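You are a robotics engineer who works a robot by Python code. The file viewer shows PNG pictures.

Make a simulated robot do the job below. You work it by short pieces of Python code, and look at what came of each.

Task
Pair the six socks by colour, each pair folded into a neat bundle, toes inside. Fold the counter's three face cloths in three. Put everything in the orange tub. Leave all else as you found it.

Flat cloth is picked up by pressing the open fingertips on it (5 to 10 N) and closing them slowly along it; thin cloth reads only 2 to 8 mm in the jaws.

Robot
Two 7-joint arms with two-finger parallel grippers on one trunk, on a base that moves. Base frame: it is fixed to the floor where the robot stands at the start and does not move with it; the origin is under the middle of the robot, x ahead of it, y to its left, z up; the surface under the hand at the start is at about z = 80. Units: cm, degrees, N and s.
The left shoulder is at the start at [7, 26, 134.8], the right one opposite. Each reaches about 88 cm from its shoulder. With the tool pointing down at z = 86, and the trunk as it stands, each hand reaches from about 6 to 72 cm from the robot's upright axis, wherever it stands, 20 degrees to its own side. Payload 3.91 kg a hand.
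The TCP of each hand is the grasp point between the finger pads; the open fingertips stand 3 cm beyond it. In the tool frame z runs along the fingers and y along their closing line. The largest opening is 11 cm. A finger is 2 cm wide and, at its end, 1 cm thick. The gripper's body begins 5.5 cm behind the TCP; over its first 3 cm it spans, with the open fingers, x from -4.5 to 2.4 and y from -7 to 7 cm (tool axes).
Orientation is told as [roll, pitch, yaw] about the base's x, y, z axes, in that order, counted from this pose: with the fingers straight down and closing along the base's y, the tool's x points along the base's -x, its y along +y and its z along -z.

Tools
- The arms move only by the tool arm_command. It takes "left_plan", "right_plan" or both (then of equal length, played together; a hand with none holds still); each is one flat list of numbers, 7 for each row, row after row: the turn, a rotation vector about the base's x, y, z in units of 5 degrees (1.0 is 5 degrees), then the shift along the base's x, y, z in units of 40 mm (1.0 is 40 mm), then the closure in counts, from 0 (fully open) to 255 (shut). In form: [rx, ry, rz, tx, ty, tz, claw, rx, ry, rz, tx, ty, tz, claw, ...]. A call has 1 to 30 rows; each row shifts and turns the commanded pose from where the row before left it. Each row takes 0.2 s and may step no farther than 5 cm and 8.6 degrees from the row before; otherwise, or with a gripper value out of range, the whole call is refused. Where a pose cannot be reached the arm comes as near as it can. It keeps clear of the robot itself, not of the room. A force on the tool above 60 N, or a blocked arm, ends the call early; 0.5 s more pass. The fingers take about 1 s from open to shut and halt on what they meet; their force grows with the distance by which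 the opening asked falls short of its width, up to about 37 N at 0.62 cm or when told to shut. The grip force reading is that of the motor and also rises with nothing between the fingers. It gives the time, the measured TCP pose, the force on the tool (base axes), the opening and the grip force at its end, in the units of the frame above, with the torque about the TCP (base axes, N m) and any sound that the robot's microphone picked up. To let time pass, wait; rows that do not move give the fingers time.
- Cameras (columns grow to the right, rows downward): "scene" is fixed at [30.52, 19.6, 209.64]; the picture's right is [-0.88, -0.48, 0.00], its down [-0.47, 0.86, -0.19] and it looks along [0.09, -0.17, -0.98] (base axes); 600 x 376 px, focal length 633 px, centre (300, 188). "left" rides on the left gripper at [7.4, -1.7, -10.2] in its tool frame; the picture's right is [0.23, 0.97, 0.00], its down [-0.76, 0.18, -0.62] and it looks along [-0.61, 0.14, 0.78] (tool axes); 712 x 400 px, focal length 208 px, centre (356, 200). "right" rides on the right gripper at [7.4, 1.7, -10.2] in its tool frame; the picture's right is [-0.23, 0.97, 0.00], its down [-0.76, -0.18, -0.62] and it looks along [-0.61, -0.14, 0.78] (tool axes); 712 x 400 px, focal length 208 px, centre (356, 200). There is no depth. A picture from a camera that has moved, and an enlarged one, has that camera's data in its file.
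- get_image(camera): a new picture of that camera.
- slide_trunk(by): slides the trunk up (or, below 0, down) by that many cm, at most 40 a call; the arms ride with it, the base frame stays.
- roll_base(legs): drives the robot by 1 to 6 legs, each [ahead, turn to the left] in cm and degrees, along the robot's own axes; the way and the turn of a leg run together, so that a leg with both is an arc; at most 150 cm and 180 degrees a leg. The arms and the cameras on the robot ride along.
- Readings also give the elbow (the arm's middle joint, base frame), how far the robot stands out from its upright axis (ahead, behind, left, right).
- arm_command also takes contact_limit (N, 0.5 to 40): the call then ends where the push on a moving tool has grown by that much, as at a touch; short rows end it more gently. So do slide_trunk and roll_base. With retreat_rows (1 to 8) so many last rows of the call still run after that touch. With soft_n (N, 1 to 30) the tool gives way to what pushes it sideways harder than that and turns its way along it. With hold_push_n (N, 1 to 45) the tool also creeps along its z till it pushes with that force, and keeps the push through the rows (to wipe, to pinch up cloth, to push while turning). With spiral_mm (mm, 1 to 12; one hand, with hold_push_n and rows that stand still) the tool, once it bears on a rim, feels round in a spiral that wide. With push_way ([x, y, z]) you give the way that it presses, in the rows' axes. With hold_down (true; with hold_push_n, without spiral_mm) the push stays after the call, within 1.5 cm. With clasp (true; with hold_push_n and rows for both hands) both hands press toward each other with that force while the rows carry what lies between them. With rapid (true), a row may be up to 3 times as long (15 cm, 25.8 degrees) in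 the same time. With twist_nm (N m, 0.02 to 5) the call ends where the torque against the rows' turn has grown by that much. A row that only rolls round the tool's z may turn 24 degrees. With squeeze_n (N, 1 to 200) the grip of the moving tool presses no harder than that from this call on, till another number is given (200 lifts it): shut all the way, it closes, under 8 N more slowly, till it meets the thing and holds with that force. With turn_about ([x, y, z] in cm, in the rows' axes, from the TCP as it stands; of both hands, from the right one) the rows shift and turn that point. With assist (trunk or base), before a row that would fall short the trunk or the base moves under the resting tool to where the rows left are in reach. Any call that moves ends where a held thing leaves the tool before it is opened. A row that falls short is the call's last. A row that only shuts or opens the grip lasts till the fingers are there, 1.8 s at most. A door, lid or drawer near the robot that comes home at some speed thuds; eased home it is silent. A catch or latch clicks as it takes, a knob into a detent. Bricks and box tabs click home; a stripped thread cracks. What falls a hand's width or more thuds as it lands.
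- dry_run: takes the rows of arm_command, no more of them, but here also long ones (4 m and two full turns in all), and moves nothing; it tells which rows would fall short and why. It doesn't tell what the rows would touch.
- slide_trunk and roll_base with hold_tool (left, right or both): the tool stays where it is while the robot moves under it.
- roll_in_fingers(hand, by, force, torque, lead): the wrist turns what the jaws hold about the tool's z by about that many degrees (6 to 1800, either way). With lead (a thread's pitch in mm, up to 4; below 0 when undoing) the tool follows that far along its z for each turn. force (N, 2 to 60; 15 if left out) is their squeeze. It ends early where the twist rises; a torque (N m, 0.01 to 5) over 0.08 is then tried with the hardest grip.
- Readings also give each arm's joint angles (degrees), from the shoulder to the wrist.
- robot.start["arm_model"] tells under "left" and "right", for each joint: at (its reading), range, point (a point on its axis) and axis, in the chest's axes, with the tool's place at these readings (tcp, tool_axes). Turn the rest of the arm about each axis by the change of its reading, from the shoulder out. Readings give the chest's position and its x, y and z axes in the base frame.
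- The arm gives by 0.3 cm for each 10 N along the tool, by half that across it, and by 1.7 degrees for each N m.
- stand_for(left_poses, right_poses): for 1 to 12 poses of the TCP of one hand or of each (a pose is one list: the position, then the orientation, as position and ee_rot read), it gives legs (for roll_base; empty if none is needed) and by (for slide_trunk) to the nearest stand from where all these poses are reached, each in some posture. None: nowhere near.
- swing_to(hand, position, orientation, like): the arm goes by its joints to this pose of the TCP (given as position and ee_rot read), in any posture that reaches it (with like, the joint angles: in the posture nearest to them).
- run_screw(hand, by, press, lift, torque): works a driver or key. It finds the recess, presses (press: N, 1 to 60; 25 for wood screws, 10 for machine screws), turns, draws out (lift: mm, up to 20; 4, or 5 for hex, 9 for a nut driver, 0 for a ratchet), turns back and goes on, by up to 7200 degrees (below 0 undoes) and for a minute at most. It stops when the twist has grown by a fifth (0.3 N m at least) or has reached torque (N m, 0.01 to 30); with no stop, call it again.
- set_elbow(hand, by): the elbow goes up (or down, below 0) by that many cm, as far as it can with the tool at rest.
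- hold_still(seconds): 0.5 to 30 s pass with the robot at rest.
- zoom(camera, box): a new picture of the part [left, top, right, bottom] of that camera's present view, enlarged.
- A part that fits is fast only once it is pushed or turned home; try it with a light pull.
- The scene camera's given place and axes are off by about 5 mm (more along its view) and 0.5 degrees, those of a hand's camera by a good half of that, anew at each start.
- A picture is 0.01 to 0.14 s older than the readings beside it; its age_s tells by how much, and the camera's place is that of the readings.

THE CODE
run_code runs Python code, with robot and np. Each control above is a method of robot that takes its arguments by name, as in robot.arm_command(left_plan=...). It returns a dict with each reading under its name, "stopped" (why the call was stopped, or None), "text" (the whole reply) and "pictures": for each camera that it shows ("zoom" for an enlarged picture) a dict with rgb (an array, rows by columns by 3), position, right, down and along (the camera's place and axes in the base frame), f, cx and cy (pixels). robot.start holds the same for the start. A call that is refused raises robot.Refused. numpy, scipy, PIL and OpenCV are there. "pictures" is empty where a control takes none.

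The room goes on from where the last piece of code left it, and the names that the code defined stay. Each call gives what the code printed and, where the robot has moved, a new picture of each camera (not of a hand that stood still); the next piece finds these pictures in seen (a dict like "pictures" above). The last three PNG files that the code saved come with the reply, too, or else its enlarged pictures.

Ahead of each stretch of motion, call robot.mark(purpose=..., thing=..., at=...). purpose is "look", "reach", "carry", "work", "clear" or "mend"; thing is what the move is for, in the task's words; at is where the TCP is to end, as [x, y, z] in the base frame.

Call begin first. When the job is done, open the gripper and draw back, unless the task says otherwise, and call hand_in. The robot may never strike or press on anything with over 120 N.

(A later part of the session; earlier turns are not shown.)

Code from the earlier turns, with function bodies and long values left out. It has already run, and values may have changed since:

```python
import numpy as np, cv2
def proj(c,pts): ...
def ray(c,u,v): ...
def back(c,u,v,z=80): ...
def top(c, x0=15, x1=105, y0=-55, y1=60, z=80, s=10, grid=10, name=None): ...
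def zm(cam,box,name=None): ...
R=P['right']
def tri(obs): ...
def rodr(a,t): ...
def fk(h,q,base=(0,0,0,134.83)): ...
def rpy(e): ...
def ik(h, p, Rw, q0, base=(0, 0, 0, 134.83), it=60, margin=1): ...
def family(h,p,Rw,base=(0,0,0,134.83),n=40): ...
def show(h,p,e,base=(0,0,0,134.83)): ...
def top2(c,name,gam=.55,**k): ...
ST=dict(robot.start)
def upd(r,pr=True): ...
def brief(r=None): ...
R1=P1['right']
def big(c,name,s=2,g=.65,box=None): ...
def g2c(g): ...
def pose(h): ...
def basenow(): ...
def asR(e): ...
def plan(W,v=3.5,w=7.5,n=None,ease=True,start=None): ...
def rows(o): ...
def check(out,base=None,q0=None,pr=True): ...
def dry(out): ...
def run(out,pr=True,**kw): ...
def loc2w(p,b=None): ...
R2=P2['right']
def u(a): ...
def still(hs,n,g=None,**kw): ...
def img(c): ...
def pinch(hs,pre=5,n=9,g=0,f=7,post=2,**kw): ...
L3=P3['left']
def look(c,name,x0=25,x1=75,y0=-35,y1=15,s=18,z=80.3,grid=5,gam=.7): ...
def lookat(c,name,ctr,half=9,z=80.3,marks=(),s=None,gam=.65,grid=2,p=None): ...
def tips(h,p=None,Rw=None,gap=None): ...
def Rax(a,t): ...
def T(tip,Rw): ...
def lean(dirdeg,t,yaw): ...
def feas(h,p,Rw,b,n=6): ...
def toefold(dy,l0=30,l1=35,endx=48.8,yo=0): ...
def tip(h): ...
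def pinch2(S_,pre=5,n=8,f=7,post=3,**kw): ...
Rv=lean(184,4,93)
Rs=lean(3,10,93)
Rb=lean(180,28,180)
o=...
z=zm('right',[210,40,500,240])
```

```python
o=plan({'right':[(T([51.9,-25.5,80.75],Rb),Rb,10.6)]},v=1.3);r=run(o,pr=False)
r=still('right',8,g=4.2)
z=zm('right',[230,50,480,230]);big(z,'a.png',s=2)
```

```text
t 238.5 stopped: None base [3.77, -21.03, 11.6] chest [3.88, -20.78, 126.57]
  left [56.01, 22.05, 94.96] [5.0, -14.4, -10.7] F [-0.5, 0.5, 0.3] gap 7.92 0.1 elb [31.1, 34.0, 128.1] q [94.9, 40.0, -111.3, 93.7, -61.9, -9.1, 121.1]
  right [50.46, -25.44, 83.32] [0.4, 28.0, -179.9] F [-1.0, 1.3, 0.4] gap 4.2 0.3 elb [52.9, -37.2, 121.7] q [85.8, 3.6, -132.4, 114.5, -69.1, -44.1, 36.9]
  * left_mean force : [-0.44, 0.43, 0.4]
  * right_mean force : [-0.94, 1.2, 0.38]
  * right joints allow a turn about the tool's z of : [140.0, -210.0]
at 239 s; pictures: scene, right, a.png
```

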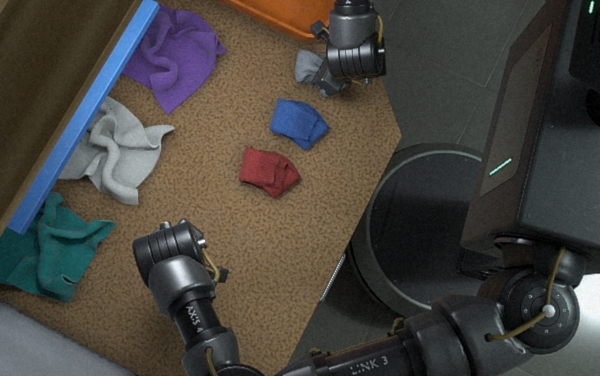

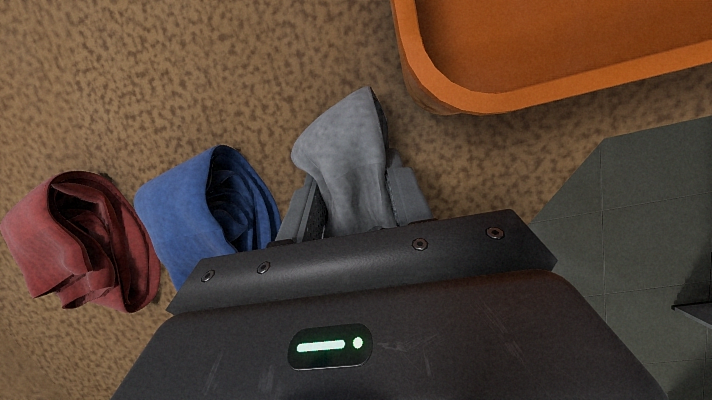

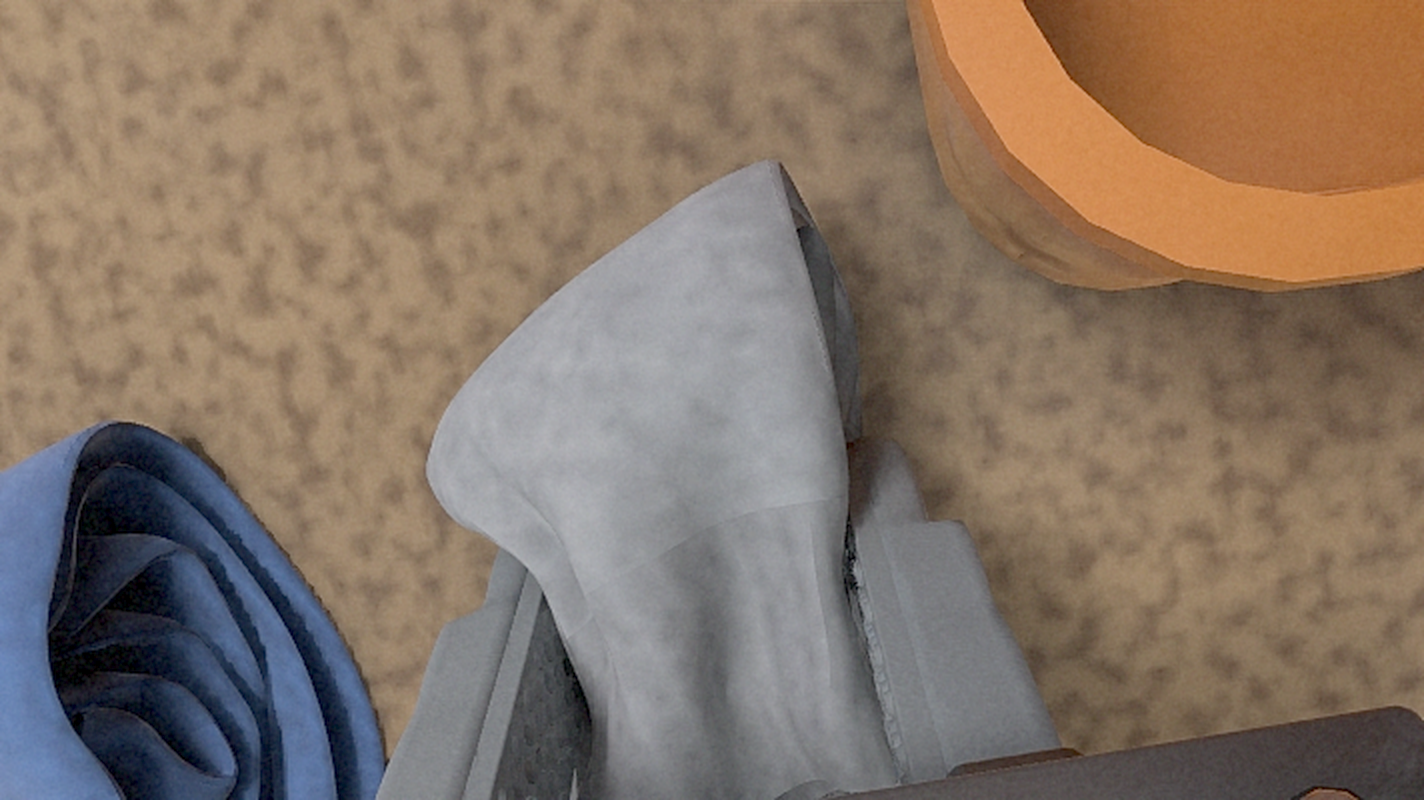

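```python
robot.mark(purpose='carry',thing='grey sock bundle to the orange tub',at=[86.5,-51,84])
o=plan({'right':[(T([51.3,-25.6,84],Rb),Rb),(T([51.5,-26.5,90.5],Rb),Rb)]},v=1.8);r=run(o)
z=zm('right',[230,50,480,230]);big(z,'a.png',s=2)
```

```text
t 240.6 stopped: None base [3.77, -21.03, 11.6] chest [3.88, -20.75, 126.56]
  left [56.01, 22.07, 94.96] [4.9, -14.4, -10.7] F [-0.2, 0.3, 0.3] gap 7.92 0.1 elb [31.1, 34.0, 128.1] q [94.9, 40.0, -111.3, 93.7, -61.9, -9.1, 121.1]
  right [50.08, -26.5, 93.16] [-0.2, 27.8, 179.8] F [-0.8, 1.1, 0.1] gap 4.2 0.1 elb [52.7, -36.9, 131.9] q [101.1, 3.0, -130.6, 129.5, -71.8, -35.1, 48.0]
  * right joints allow a turn about the tool's z of : [120.0, -220.0]
at 241 s; pictures: scene, right, a.png
```

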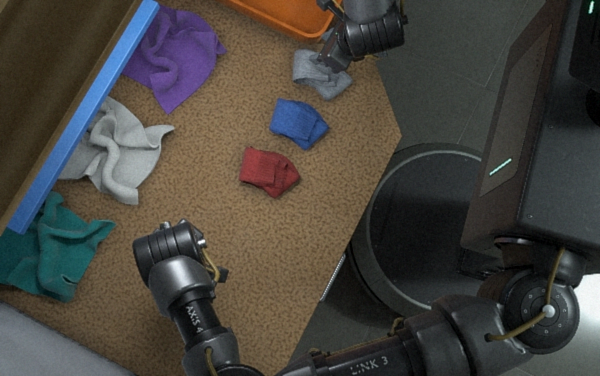

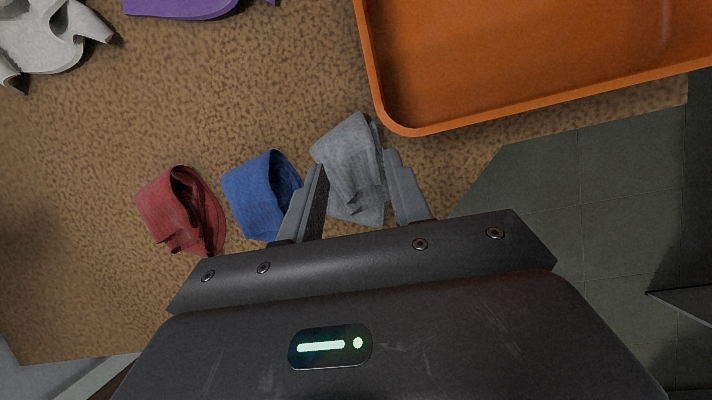

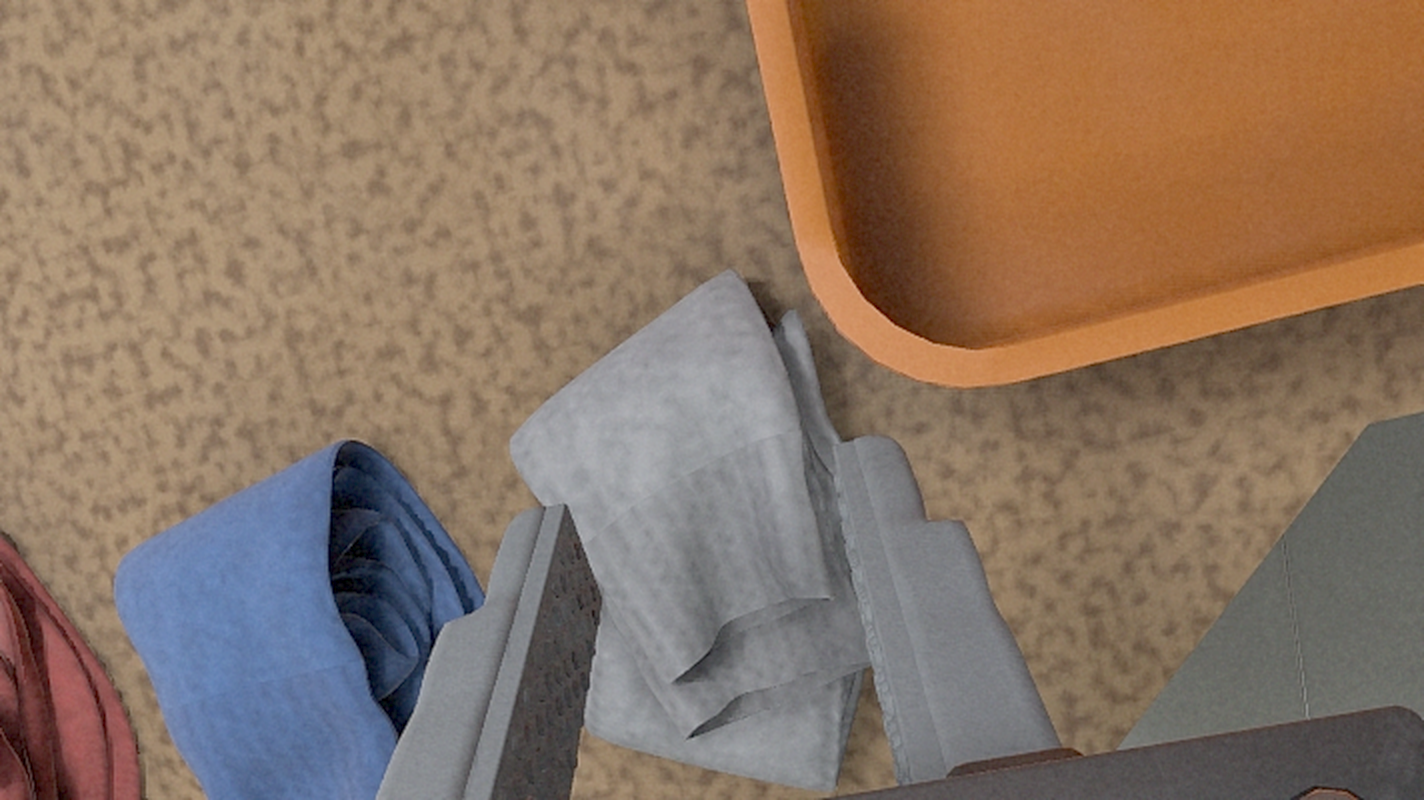

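```python
p=lookat('right','c.png',(50,-25),half=9,z=82.0,marks=tips('right',T([51.7,-25.6,80.6],Rb),Rb,10.6),p=z,grid=1)
ZS=zm('scene',[270,30,380,120]);big(ZS,'b.png',s=2)
```

```text
at 241 s; pictures: c.png, b.png
```

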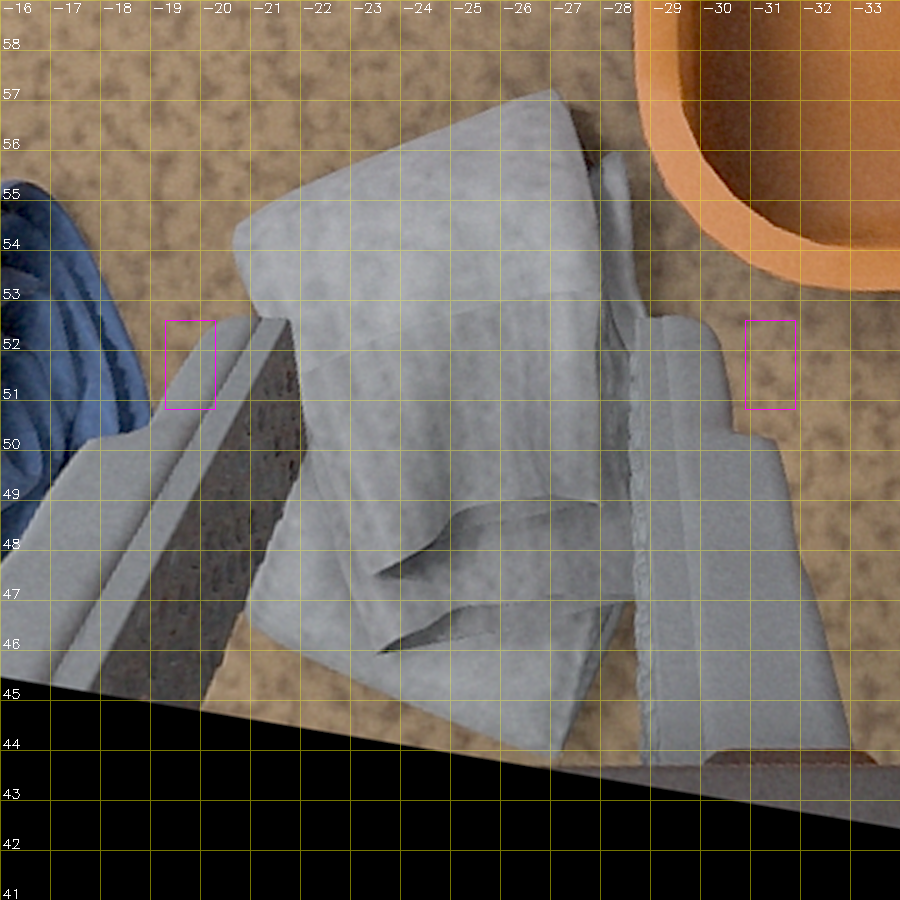

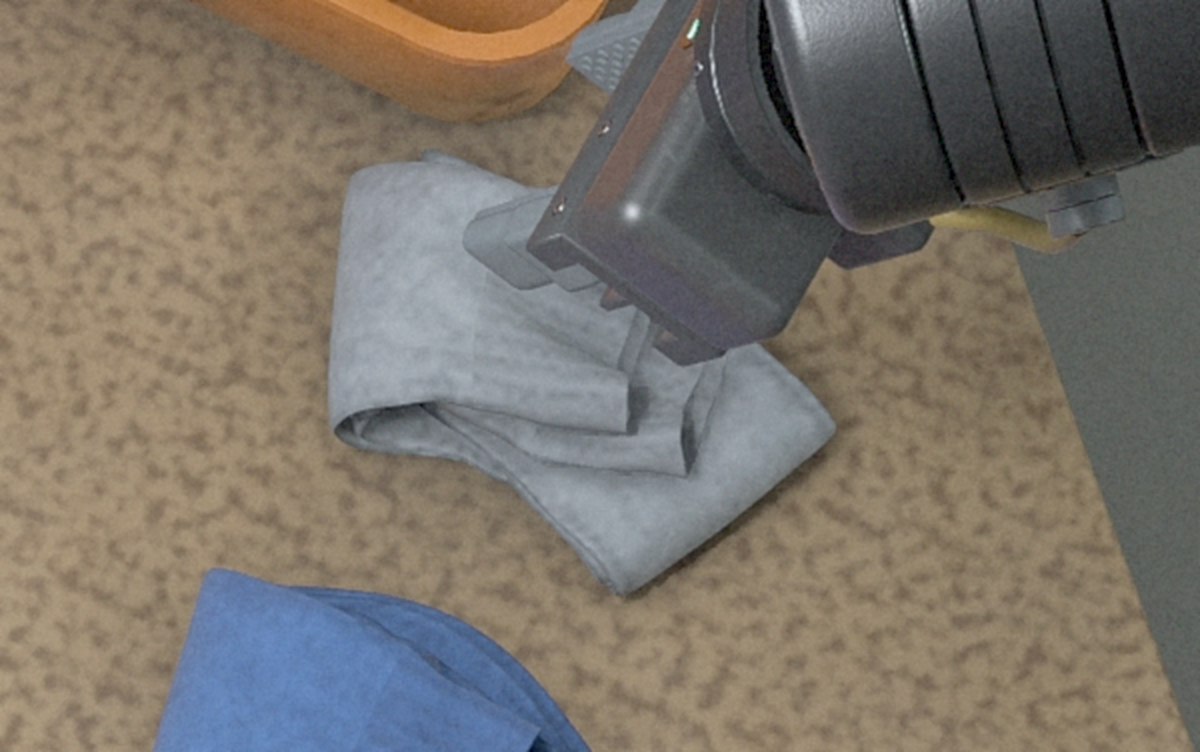

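```python
Rk=lean(23,8,113)
def tubpath(ty,l=25,px=82):
    Ra=lean(180,12,190);Rb_=lean(180,l,270)
    return [(T([66,-40,97],Ra),Ra),(T([px+2,ty,93],lean(180,l,262)),lean(180,l,262)),(T([px+6,ty,88.5],Rb_),Rb_),(T([px+3,ty,84.5],Rb_),Rb_),(T([px,ty,82.2],Rb_),Rb_)]
for ty in(-51.2,-34.8):
    o=plan({'right':tubpath(ty)},v=4.8,w=8.4,ease=False);check(o);dry(o)
```

```text
right rows 19 maxerr 0.02 elbow max [ 53. -37. 137.] min [ 50. -60. 124.] wrist max [ 74. -23. 126.] end q [  90.   32. -144.   61.  -24.    3. -125.]
dry: every row is in reach
right rows 21 maxerr 0.02 elbow max [ 54. -37. 137.] min [ 50. -59. 123.] wrist max [ 73. -23. 126.] end q [  89.   14. -143.   57.  -32.    2. -112.]
dry: every row is in reach
at 241 s; pictures: scene
```

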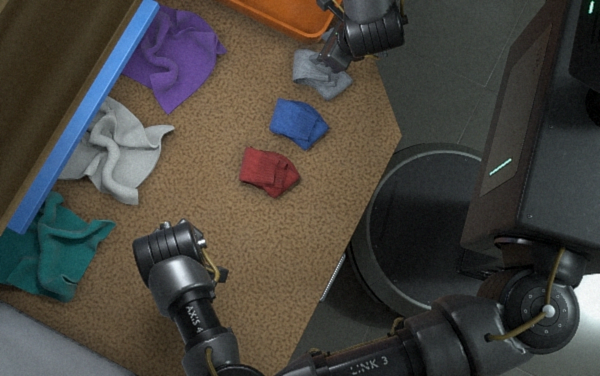

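```python
z=zm('scene',[0,0,180,250]);big(z,'a.png',s=2,g=.5)
Sx=img('scene')
for uv in[(22,0),(0,38),(133,0),(0,207),(143,0),(0,222)]: print(uv,[back(Sx,*uv,z).round(1) for z in(80,120,135,150)])
big(L3,'b.png',s=2,g=.6)
```

```text
(22, 0) [array([116.9,  -9.8,  80. ]), array([ 90.3,  -0.7, 120. ]), array([ 80.3,   2.7, 135. ]), array([ 70.3,   6.1, 150. ])]
(0, 38) [array([1.162e+02, 1.000e-01, 8.000e+01]), array([ 89.7,   6.1, 120. ]), array([ 79.8,   8.3, 135. ]), array([ 69.9,  10.6, 150. ])]
(133, 0) [array([ 95.4, -21.6,  80. ]), array([ 75.4,  -8.9, 120. ]), array([ 67.9,  -4.1, 135. ]), array([ 60.4,   0.6, 150. ])]
(0, 207) [array([95.2, 31.2, 80. ]), array([ 75.2,  27.6, 120. ]), array([ 67.7,  26.3, 135. ]), array([ 60.3,  24.9, 150. ])]
(143, 0) [array([ 93.5, -22.7,  80. ]), array([ 74. ,  -9.6, 120. ]), array([ 66.8,  -4.7, 135. ]), array([5.95e+01, 1.00e-01, 1.50e+02])]
(0, 222) [array([93.4, 33.8, 80. ]), array([ 74. ,  29.4, 120. ]), array([ 66.7,  27.8, 135. ]), array([ 59.5,  26.1, 150. ])]
at 241 s; pictures: a.png, b.png
```

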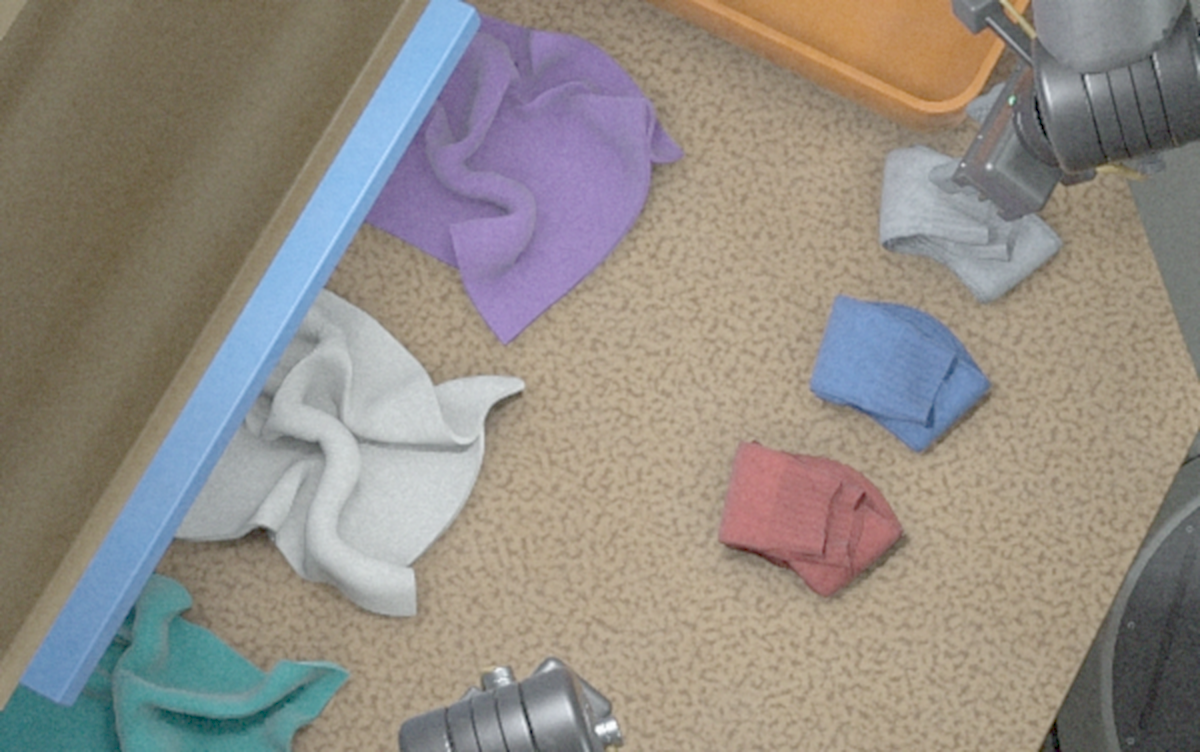

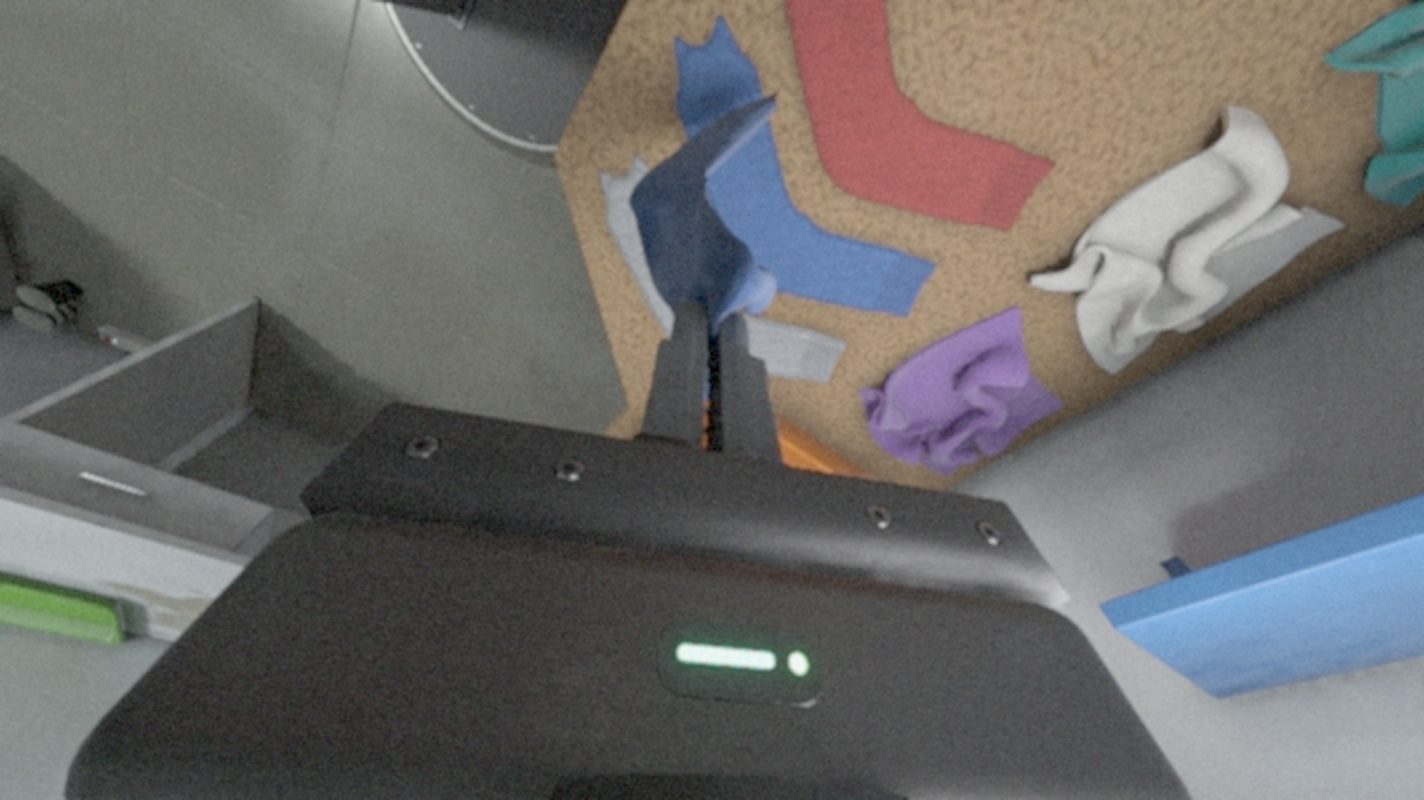

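```python
print(pose('right'), tip('right'), basenow())
ps=img('scene'); pr_=img('right')
big(ps,'s.png',2)
big(pr_,'r.png',2)
```

```text
(array([ 50.08, -26.5 ,  93.16]), array([[-0.88457559, -0.00186265, -0.46639314],
       [ 0.00308776, -0.9999935 , -0.00186265],
       [-0.46638664, -0.00308776,  0.88457559]])) [ 51.47917943 -26.49441206  90.50627324] (3.88, -20.75, 11.6, 126.56)
at 241 s; pictures: s.png, r.png
```

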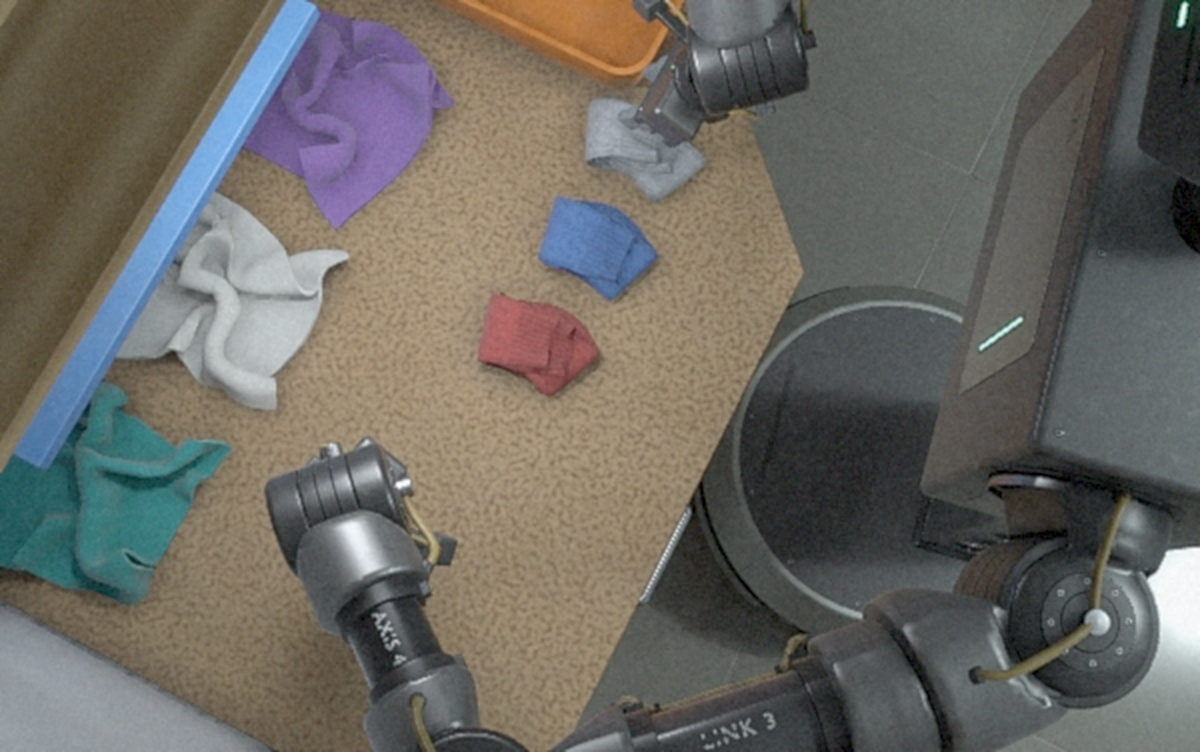

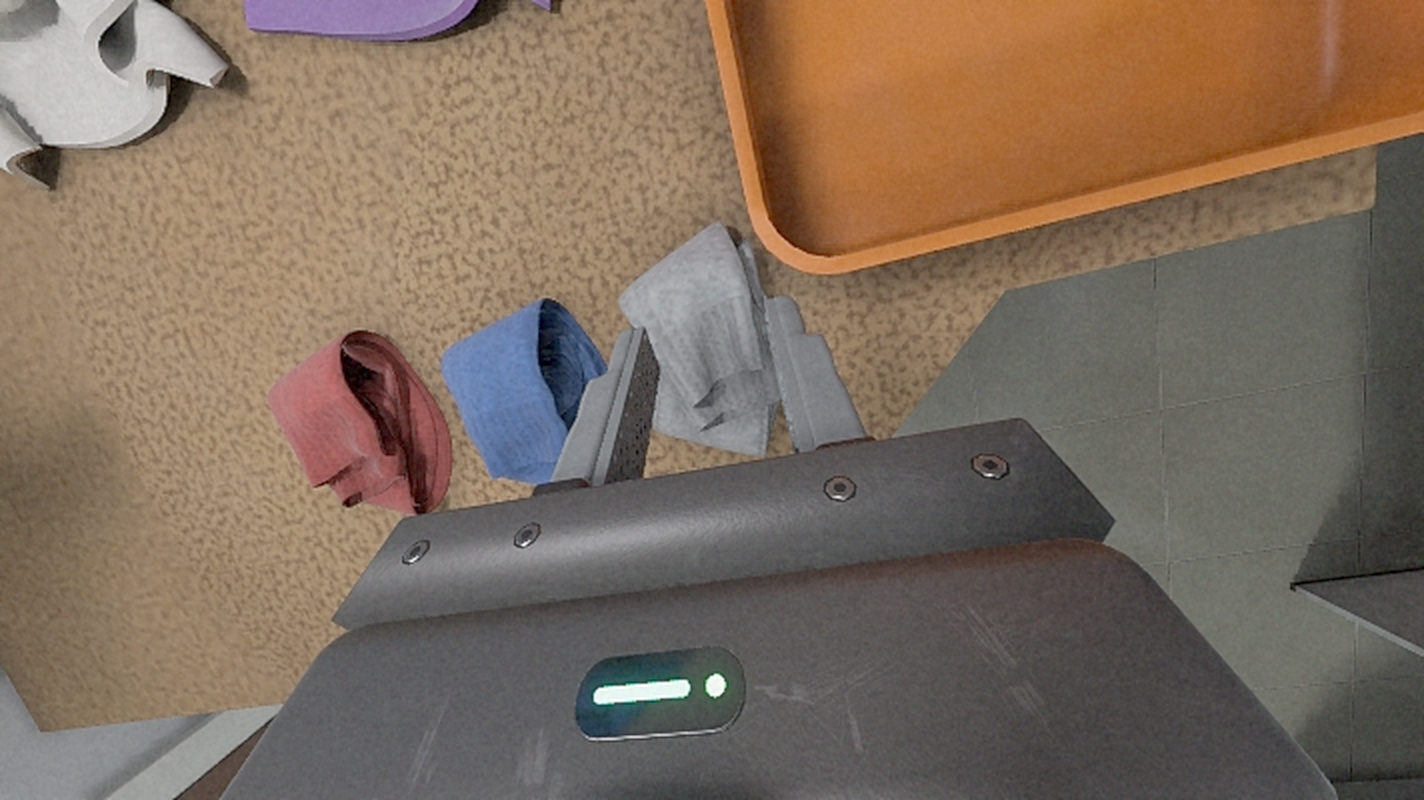

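```python
z1=zm('right',[280,90,420,240])
big(z1,'z1.png',1.5)
z2=zm('scene',[270,30,370,110])
big(z2,'z2.png',1.5)
```

```text
at 241 s; pictures: z1.png, z2.png
```

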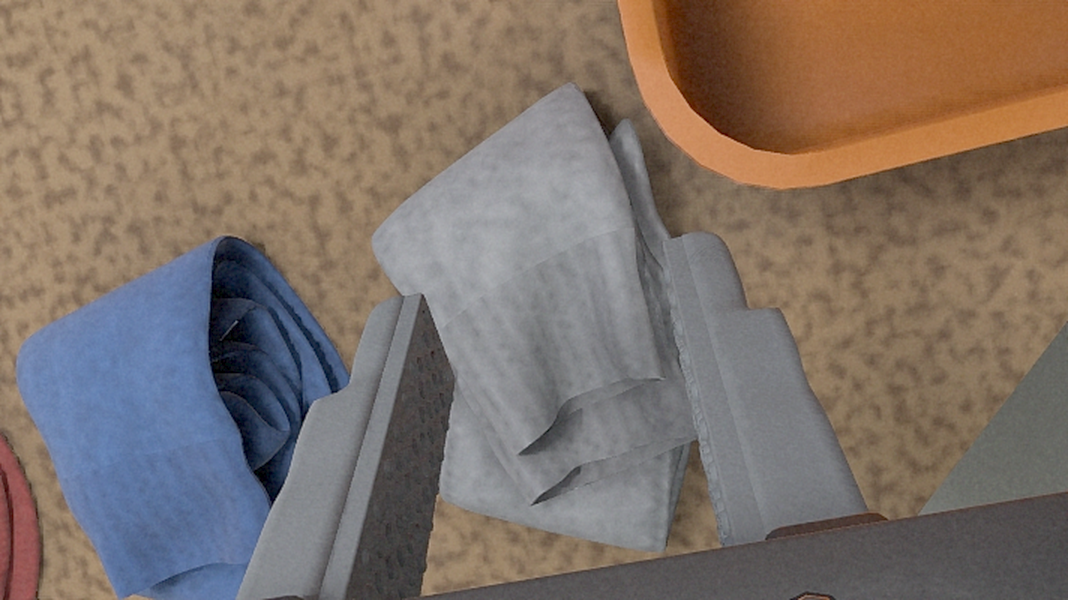

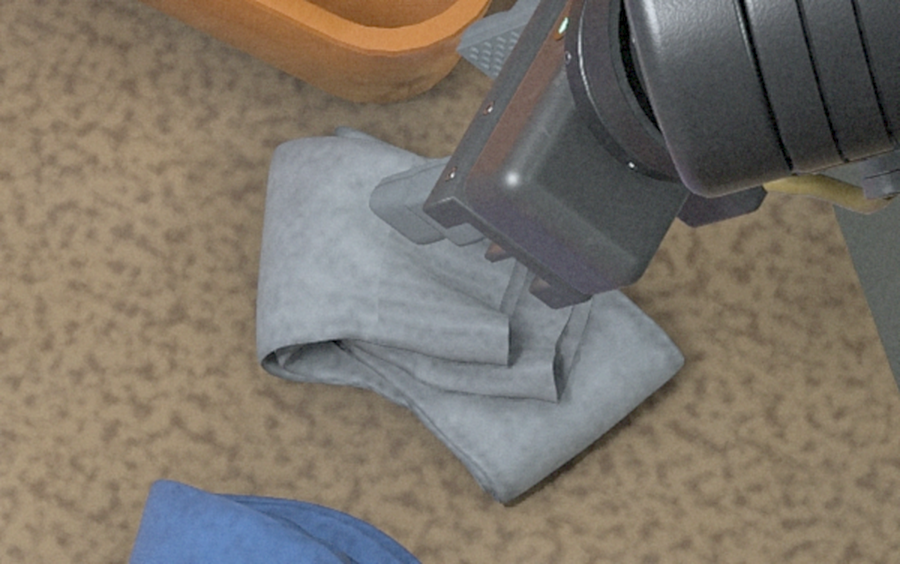

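```python
Rk=lean(23,8,113)
tg=np.array([54.5,-24.8,86.3])
robot.mark(purpose='reach',thing='grey sock bundle',at=[float(x) for x in T([54.5,-24.8,81],Rk)])
o=plan({'right':[(T(tg,Rk),Rk,6.5)]})
check(o);dry(o)
r=run(o)
pr_=img('right')
big(pr_,'r.png',2)
lookat('right','r2.png',(53,-25),half=10,z=81.5,marks=tips('right',T([54.5,-24.8,81],Rk),Rk,6.5),p=pr_)
```

```text
right rows 12 maxerr 0.02 elbow max [ 54. -37. 132.] min [ 53. -44. 127.] wrist max [ 57. -22. 117.] end q [  93.   14. -120.   93.  -64.    9.   67.]
dry: every row is in reach
t 243.5 stopped: None base [3.77, -21.03, 11.6] chest [3.89, -20.78, 126.47]
  left [56.01, 22.06, 94.95] [5.0, -14.4, -10.7] F [-0.3, -0.1, 0.1] gap 7.92 0.0 elb [31.1, 34.0, 128.1] q [95.0, 40.0, -111.2, 93.8, -62.0, -9.0, 121.2]
  right [54.89, -24.65, 89.3] [7.9, 0.2, 113.0] F [-0.7, 0.5, -0.3] gap 6.39 0.0 elb [54.0, -43.6, 126.8] q [92.8, 14.0, -118.8, 93.2, -65.0, 8.4, 67.3]
  * right joints allow a turn about the tool's z of : [110.0, -250.0]
at 244 s; pictures: scene, right, r.png, r2.png
```

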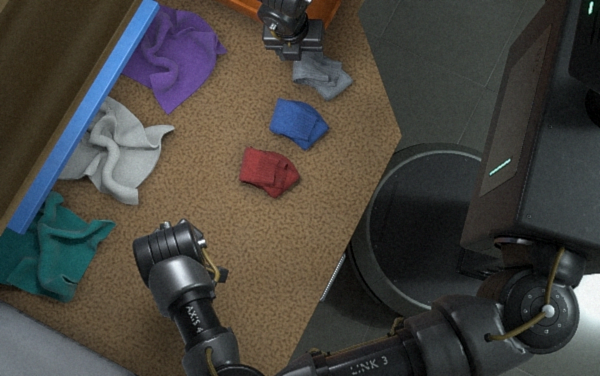

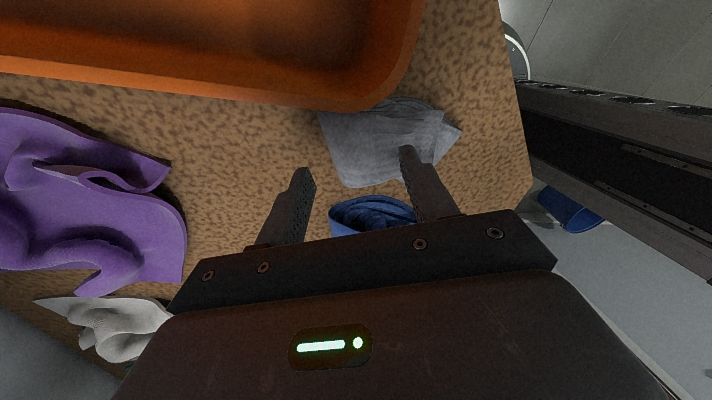

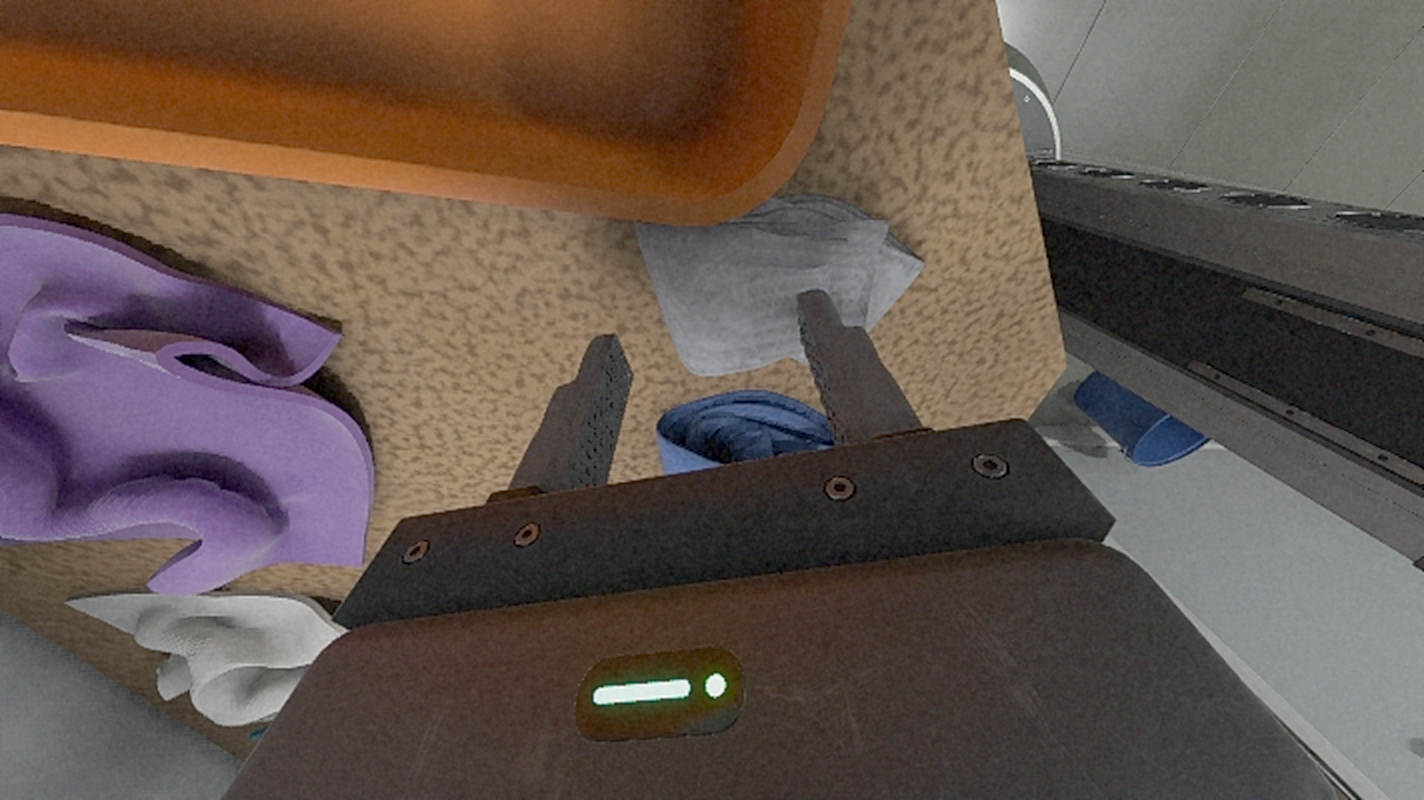

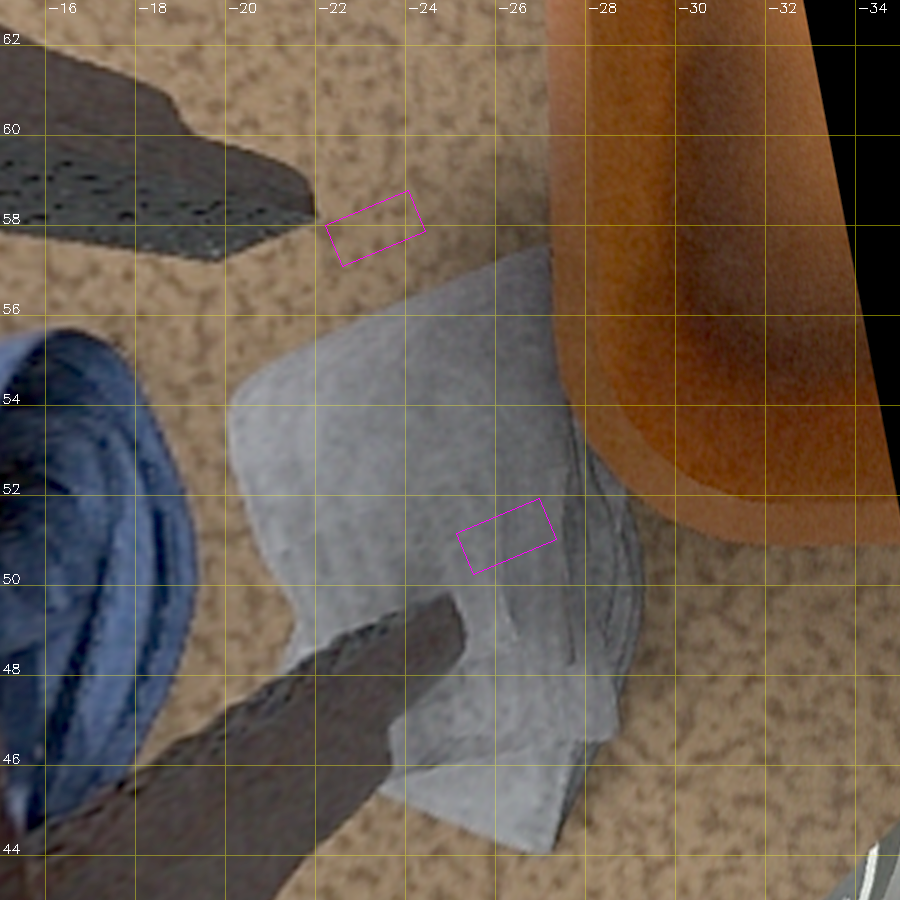

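```python
o=plan({'right':[(T([54.5,-24.8,81.7],Rk),Rk,6.5)]},v=2)
r=run(o,pr=False)
print(tip('right'),ST['right']['force'] if isinstance(ST.get('right'),dict) and 'force' in ST['right'] else '')
sh=2.5*u(203)
sh=np.array([sh[0],sh[1],0.2])
r=pinch2({'right':sh},pre=3,n=8,f=5,post=3,push_way=[0,0,-1],squeeze_n=10)
print(tip('right'))
z1=zm('right',[260,80,480,260]);big(z1,'z1.png',1.5)
z2=zm('scene',[270,20,370,110]);big(z2,'z2.png',1.5)
```

```text
[ 54.49683096 -24.82608512  81.74851234] 
t 248.2 stopped: None base [3.77, -21.03, 11.6] chest [3.86, -20.77, 126.6]
  left [55.99, 22.05, 94.96] [5.0, -14.4, -10.7] F [-0.3, -0.1, 0.0] gap 7.92 0.1 elb [31.1, 34.0, 128.1] q [94.9, 40.0, -111.3, 93.7, -61.9, -9.1, 121.1]
  right [52.59, -25.55, 83.99] [7.8, 0.0, 113.1] F [-0.2, 0.9, 4.0] gap 2.73 2.4 elb [53.8, -43.9, 123.0] q [86.9, 14.3, -121.3, 93.7, -61.1, 2.2, 67.6]
  * left_mean force : [-0.26, 0.1, 0.06]
  * right_mean force : [0.47, 0.71, 3.56]
  * right joints allow a turn about the tool's z of : [110.0, -250.0]
[ 52.2154977  -25.70973877  81.01775648]
at 248 s; pictures: scene, right, z1.png, z2.png
```

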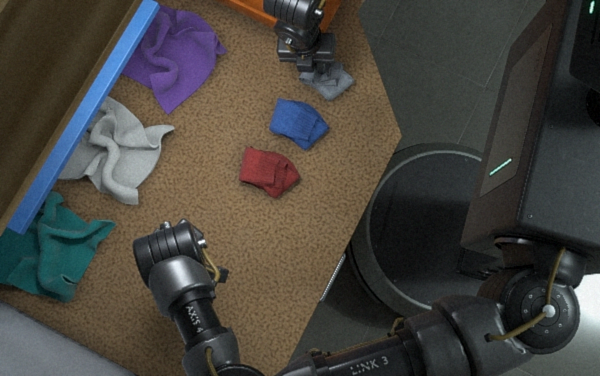

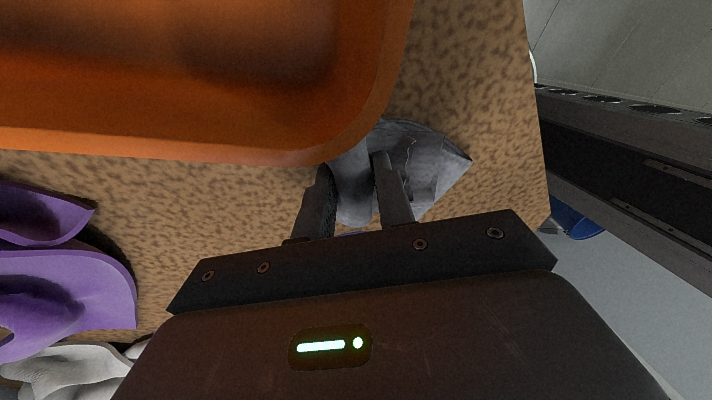

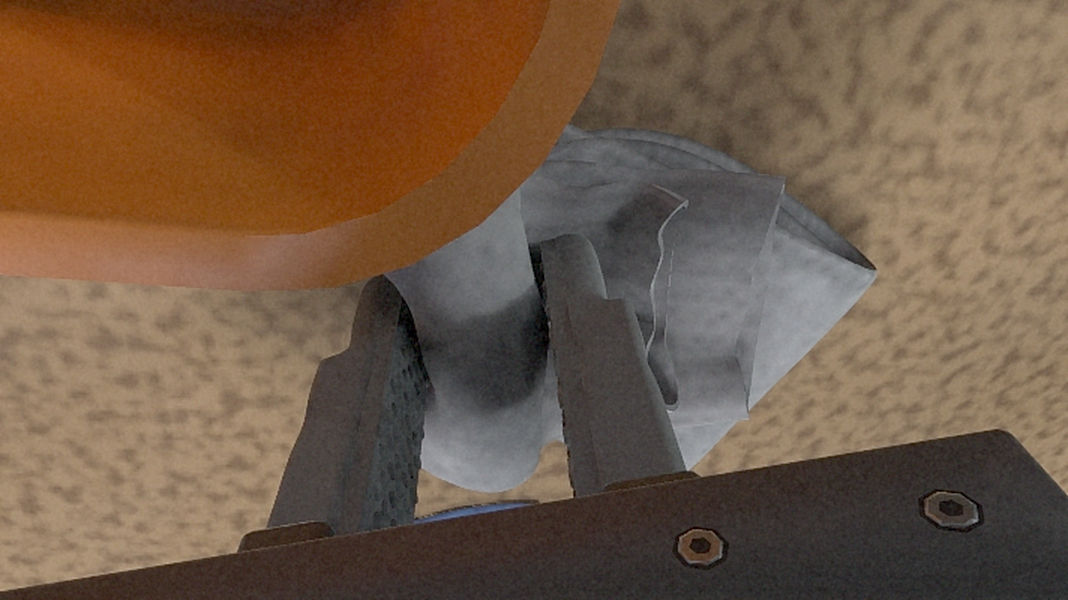

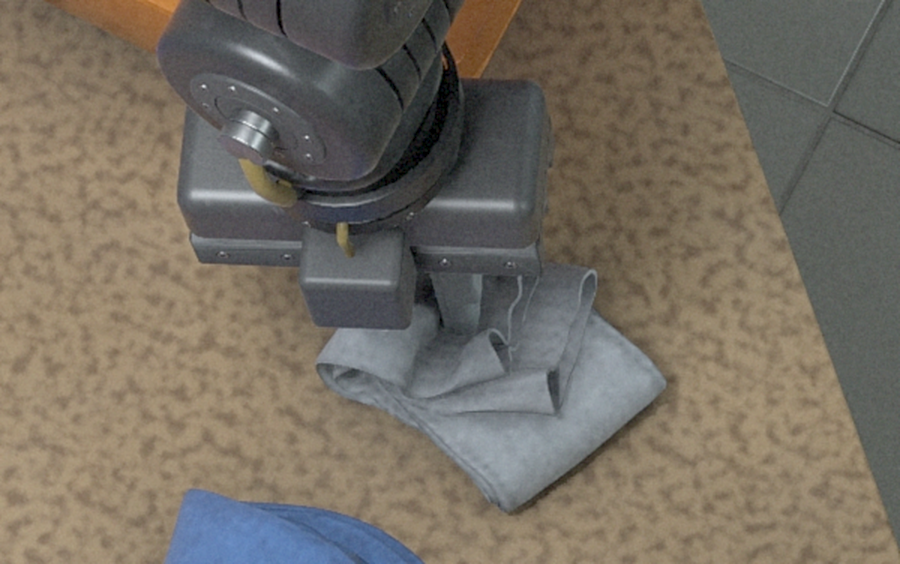

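```python
r=upd(robot.hold_still(seconds=0.5))
print(r['text'][:1500])
z1=zm('right',[260,80,480,260]);big(z1,'z1.png',1.5)
z2=zm('scene',[270,20,370,110]);big(z2,'z2.png',1.5)
```

```text
t 248.8 stopped: None base [3.77, -21.03, 11.6] chest [3.84, -20.78, 126.6]
  left [55.98, 22.05, 94.97] [5.0, -14.4, -10.7] F [-0.3, 0.2, 0.1] gap 7.92 0.0 elb [31.1, 34.0, 128.1] q [94.9, 40.0, -111.3, 93.7, -61.9, -9.1, 121.1]
  right [52.55, -25.57, 84.0] [7.8, -0.1, 113.1] F [0.1, 0.9, 5.4] gap 2.04 2.4 elb [53.8, -44.0, 123.0] q [86.9, 14.4, -121.2, 93.8, -61.1, 2.3, 67.5]
  * left_mean force : [-0.29, 0.12, 0.07]
  * right_mean force : [-0.22, 0.86, 4.81]
time: 248.8
left_position: [55.98, 22.05, 94.97]
left_ee_rot: [5.0, -14.4, -10.7]
left_contact_force: [-0.3, 0.2, 0.1]
left_mean force: [-0.29, 0.12, 0.07]
left_ft_torque: [-0.02, -0.03, 0.01]
left_finger_gap: 7.92
left_gripper_force: 0.0
left_joint angles: [94.9, 40.0, -111.3, 93.7, -61.9, -9.1, 121.1]
left_elbow: [31.1, 34.0, 128.1]
right_position: [52.55, -25.57, 84.0]
right_ee_rot: [7.8, -0.1, 113.1]
right_contact_force: [0.1, 0.9, 5.4]
right_mean force: [-0.22, 0.86, 4.81]
right_ft_torque: [-0.05, -0.02, 0.02]
right_finger_gap: 2.04
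right_gripper_force: 2.4
right_joint angles: [86.9, 14.4, -121.2, 93.8, -61.1, 2.3, 67.5]
right_elbow: [53.8, -44.0, 123.0]
trunk travel left (down, up): [-77.6, 16.4]
robot x, y, heading: [3.77, -21.03, 11.6]
stands out: [63.0, 28.0, 56.0, 40.0]
chest position: [3.84, -20.78, 126.6]
chest axes: [[0.979, 0.2037, 0.0002], [-0.2037, 0.979, -0.0003], [-0.0002, 0.0002, 1.0]]
at 249 s; pictures: scene, right, z1.png, z2.png
```

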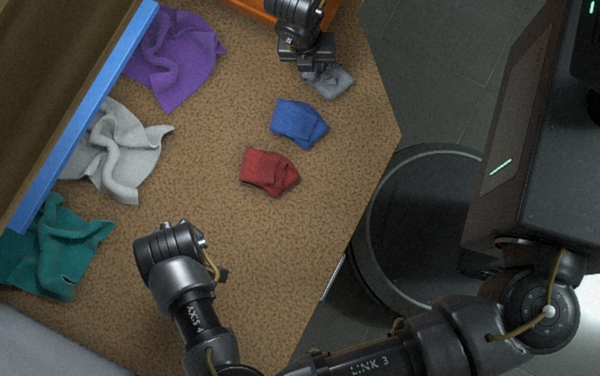

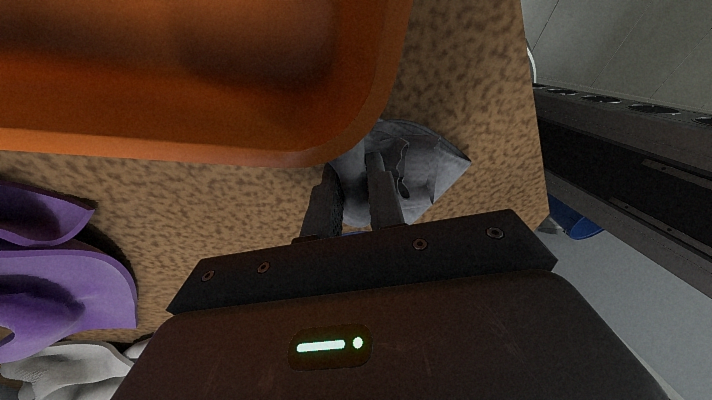

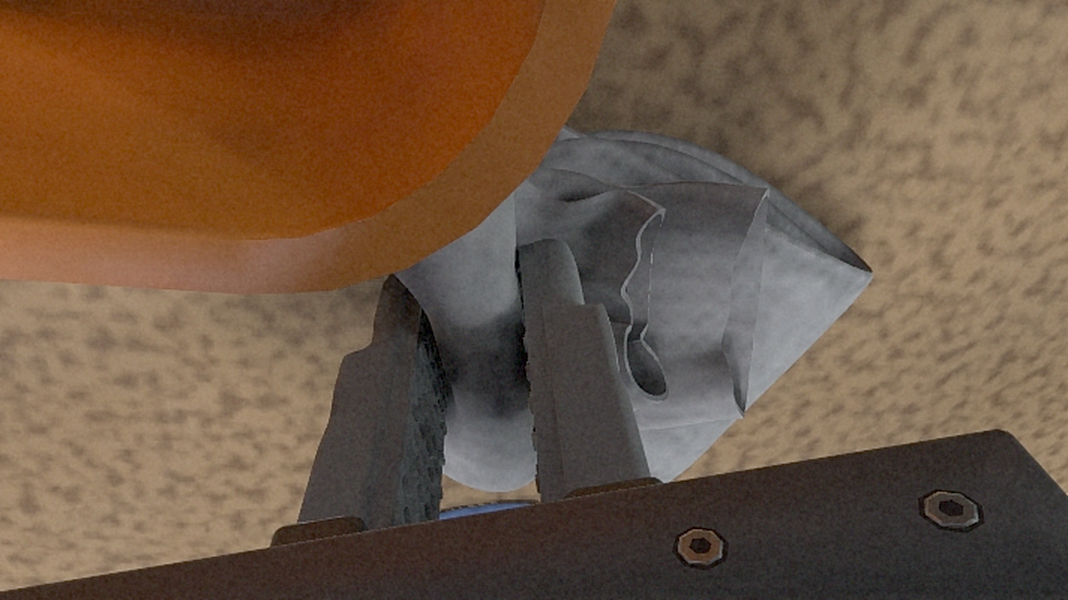

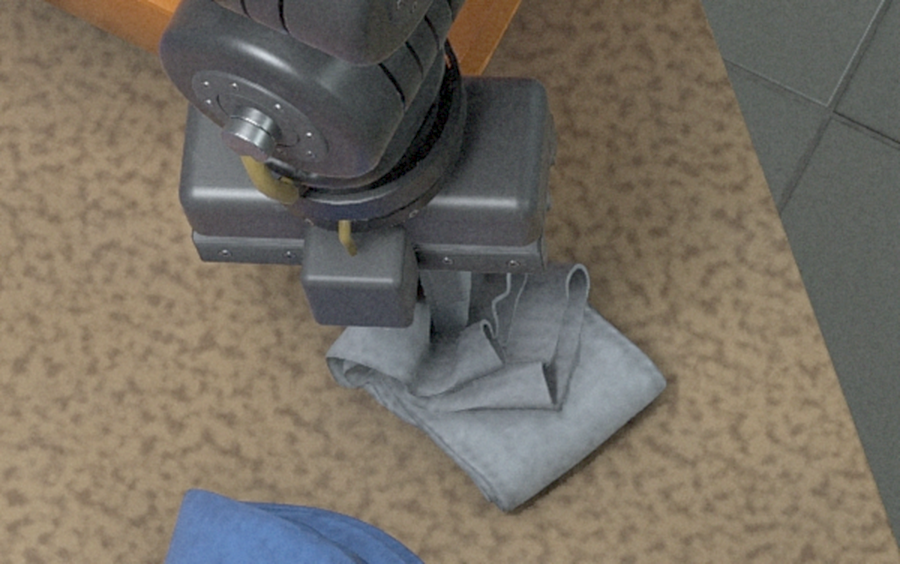

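```python
d=0.4*u(203)
rows=[]
for i in range(5):
    s=(np.array([d[0],d[1],0.05])/3/4) if i<3 else np.zeros(3)
    rows+= [0,0,0,float(s[0]),float(s[1]),float(s[2]),255]
r=upd(robot.arm_command(right_plan=rows))
z1=zm('right',[260,80,480,260]);big(z1,'z1.png',1.5)
z2=zm('scene',[270,20,370,110]);big(z2,'z2.png',1.5)
```

```text
t 250.6 stopped: None base [3.77, -21.03, 11.6] chest [3.88, -20.77, 126.6]
  left [56.01, 22.06, 94.96] [5.0, -14.4, -10.7] F [-0.6, 0.1, -0.1] gap 7.92 0.1 elb [31.1, 34.0, 128.1] q [94.9, 40.0, -111.3, 93.7, -61.9, -9.1, 121.1]
  right [52.3, -25.72, 84.07] [7.9, 0.0, 113.1] F [2.4, 0.8, 5.4] gap 1.26 8.5 elb [53.8, -44.1, 123.0] q [86.9, 14.6, -121.1, 94.6, -61.3, 1.9, 68.0]
  * left_mean force : [-0.25, 0.13, 0.02]
  * right_mean force : [2.22, 0.9, 5.43]
  * right joints allow a turn about the tool's z of : [110.0, -250.0]
at 251 s; pictures: scene, right, z1.png, z2.png
```

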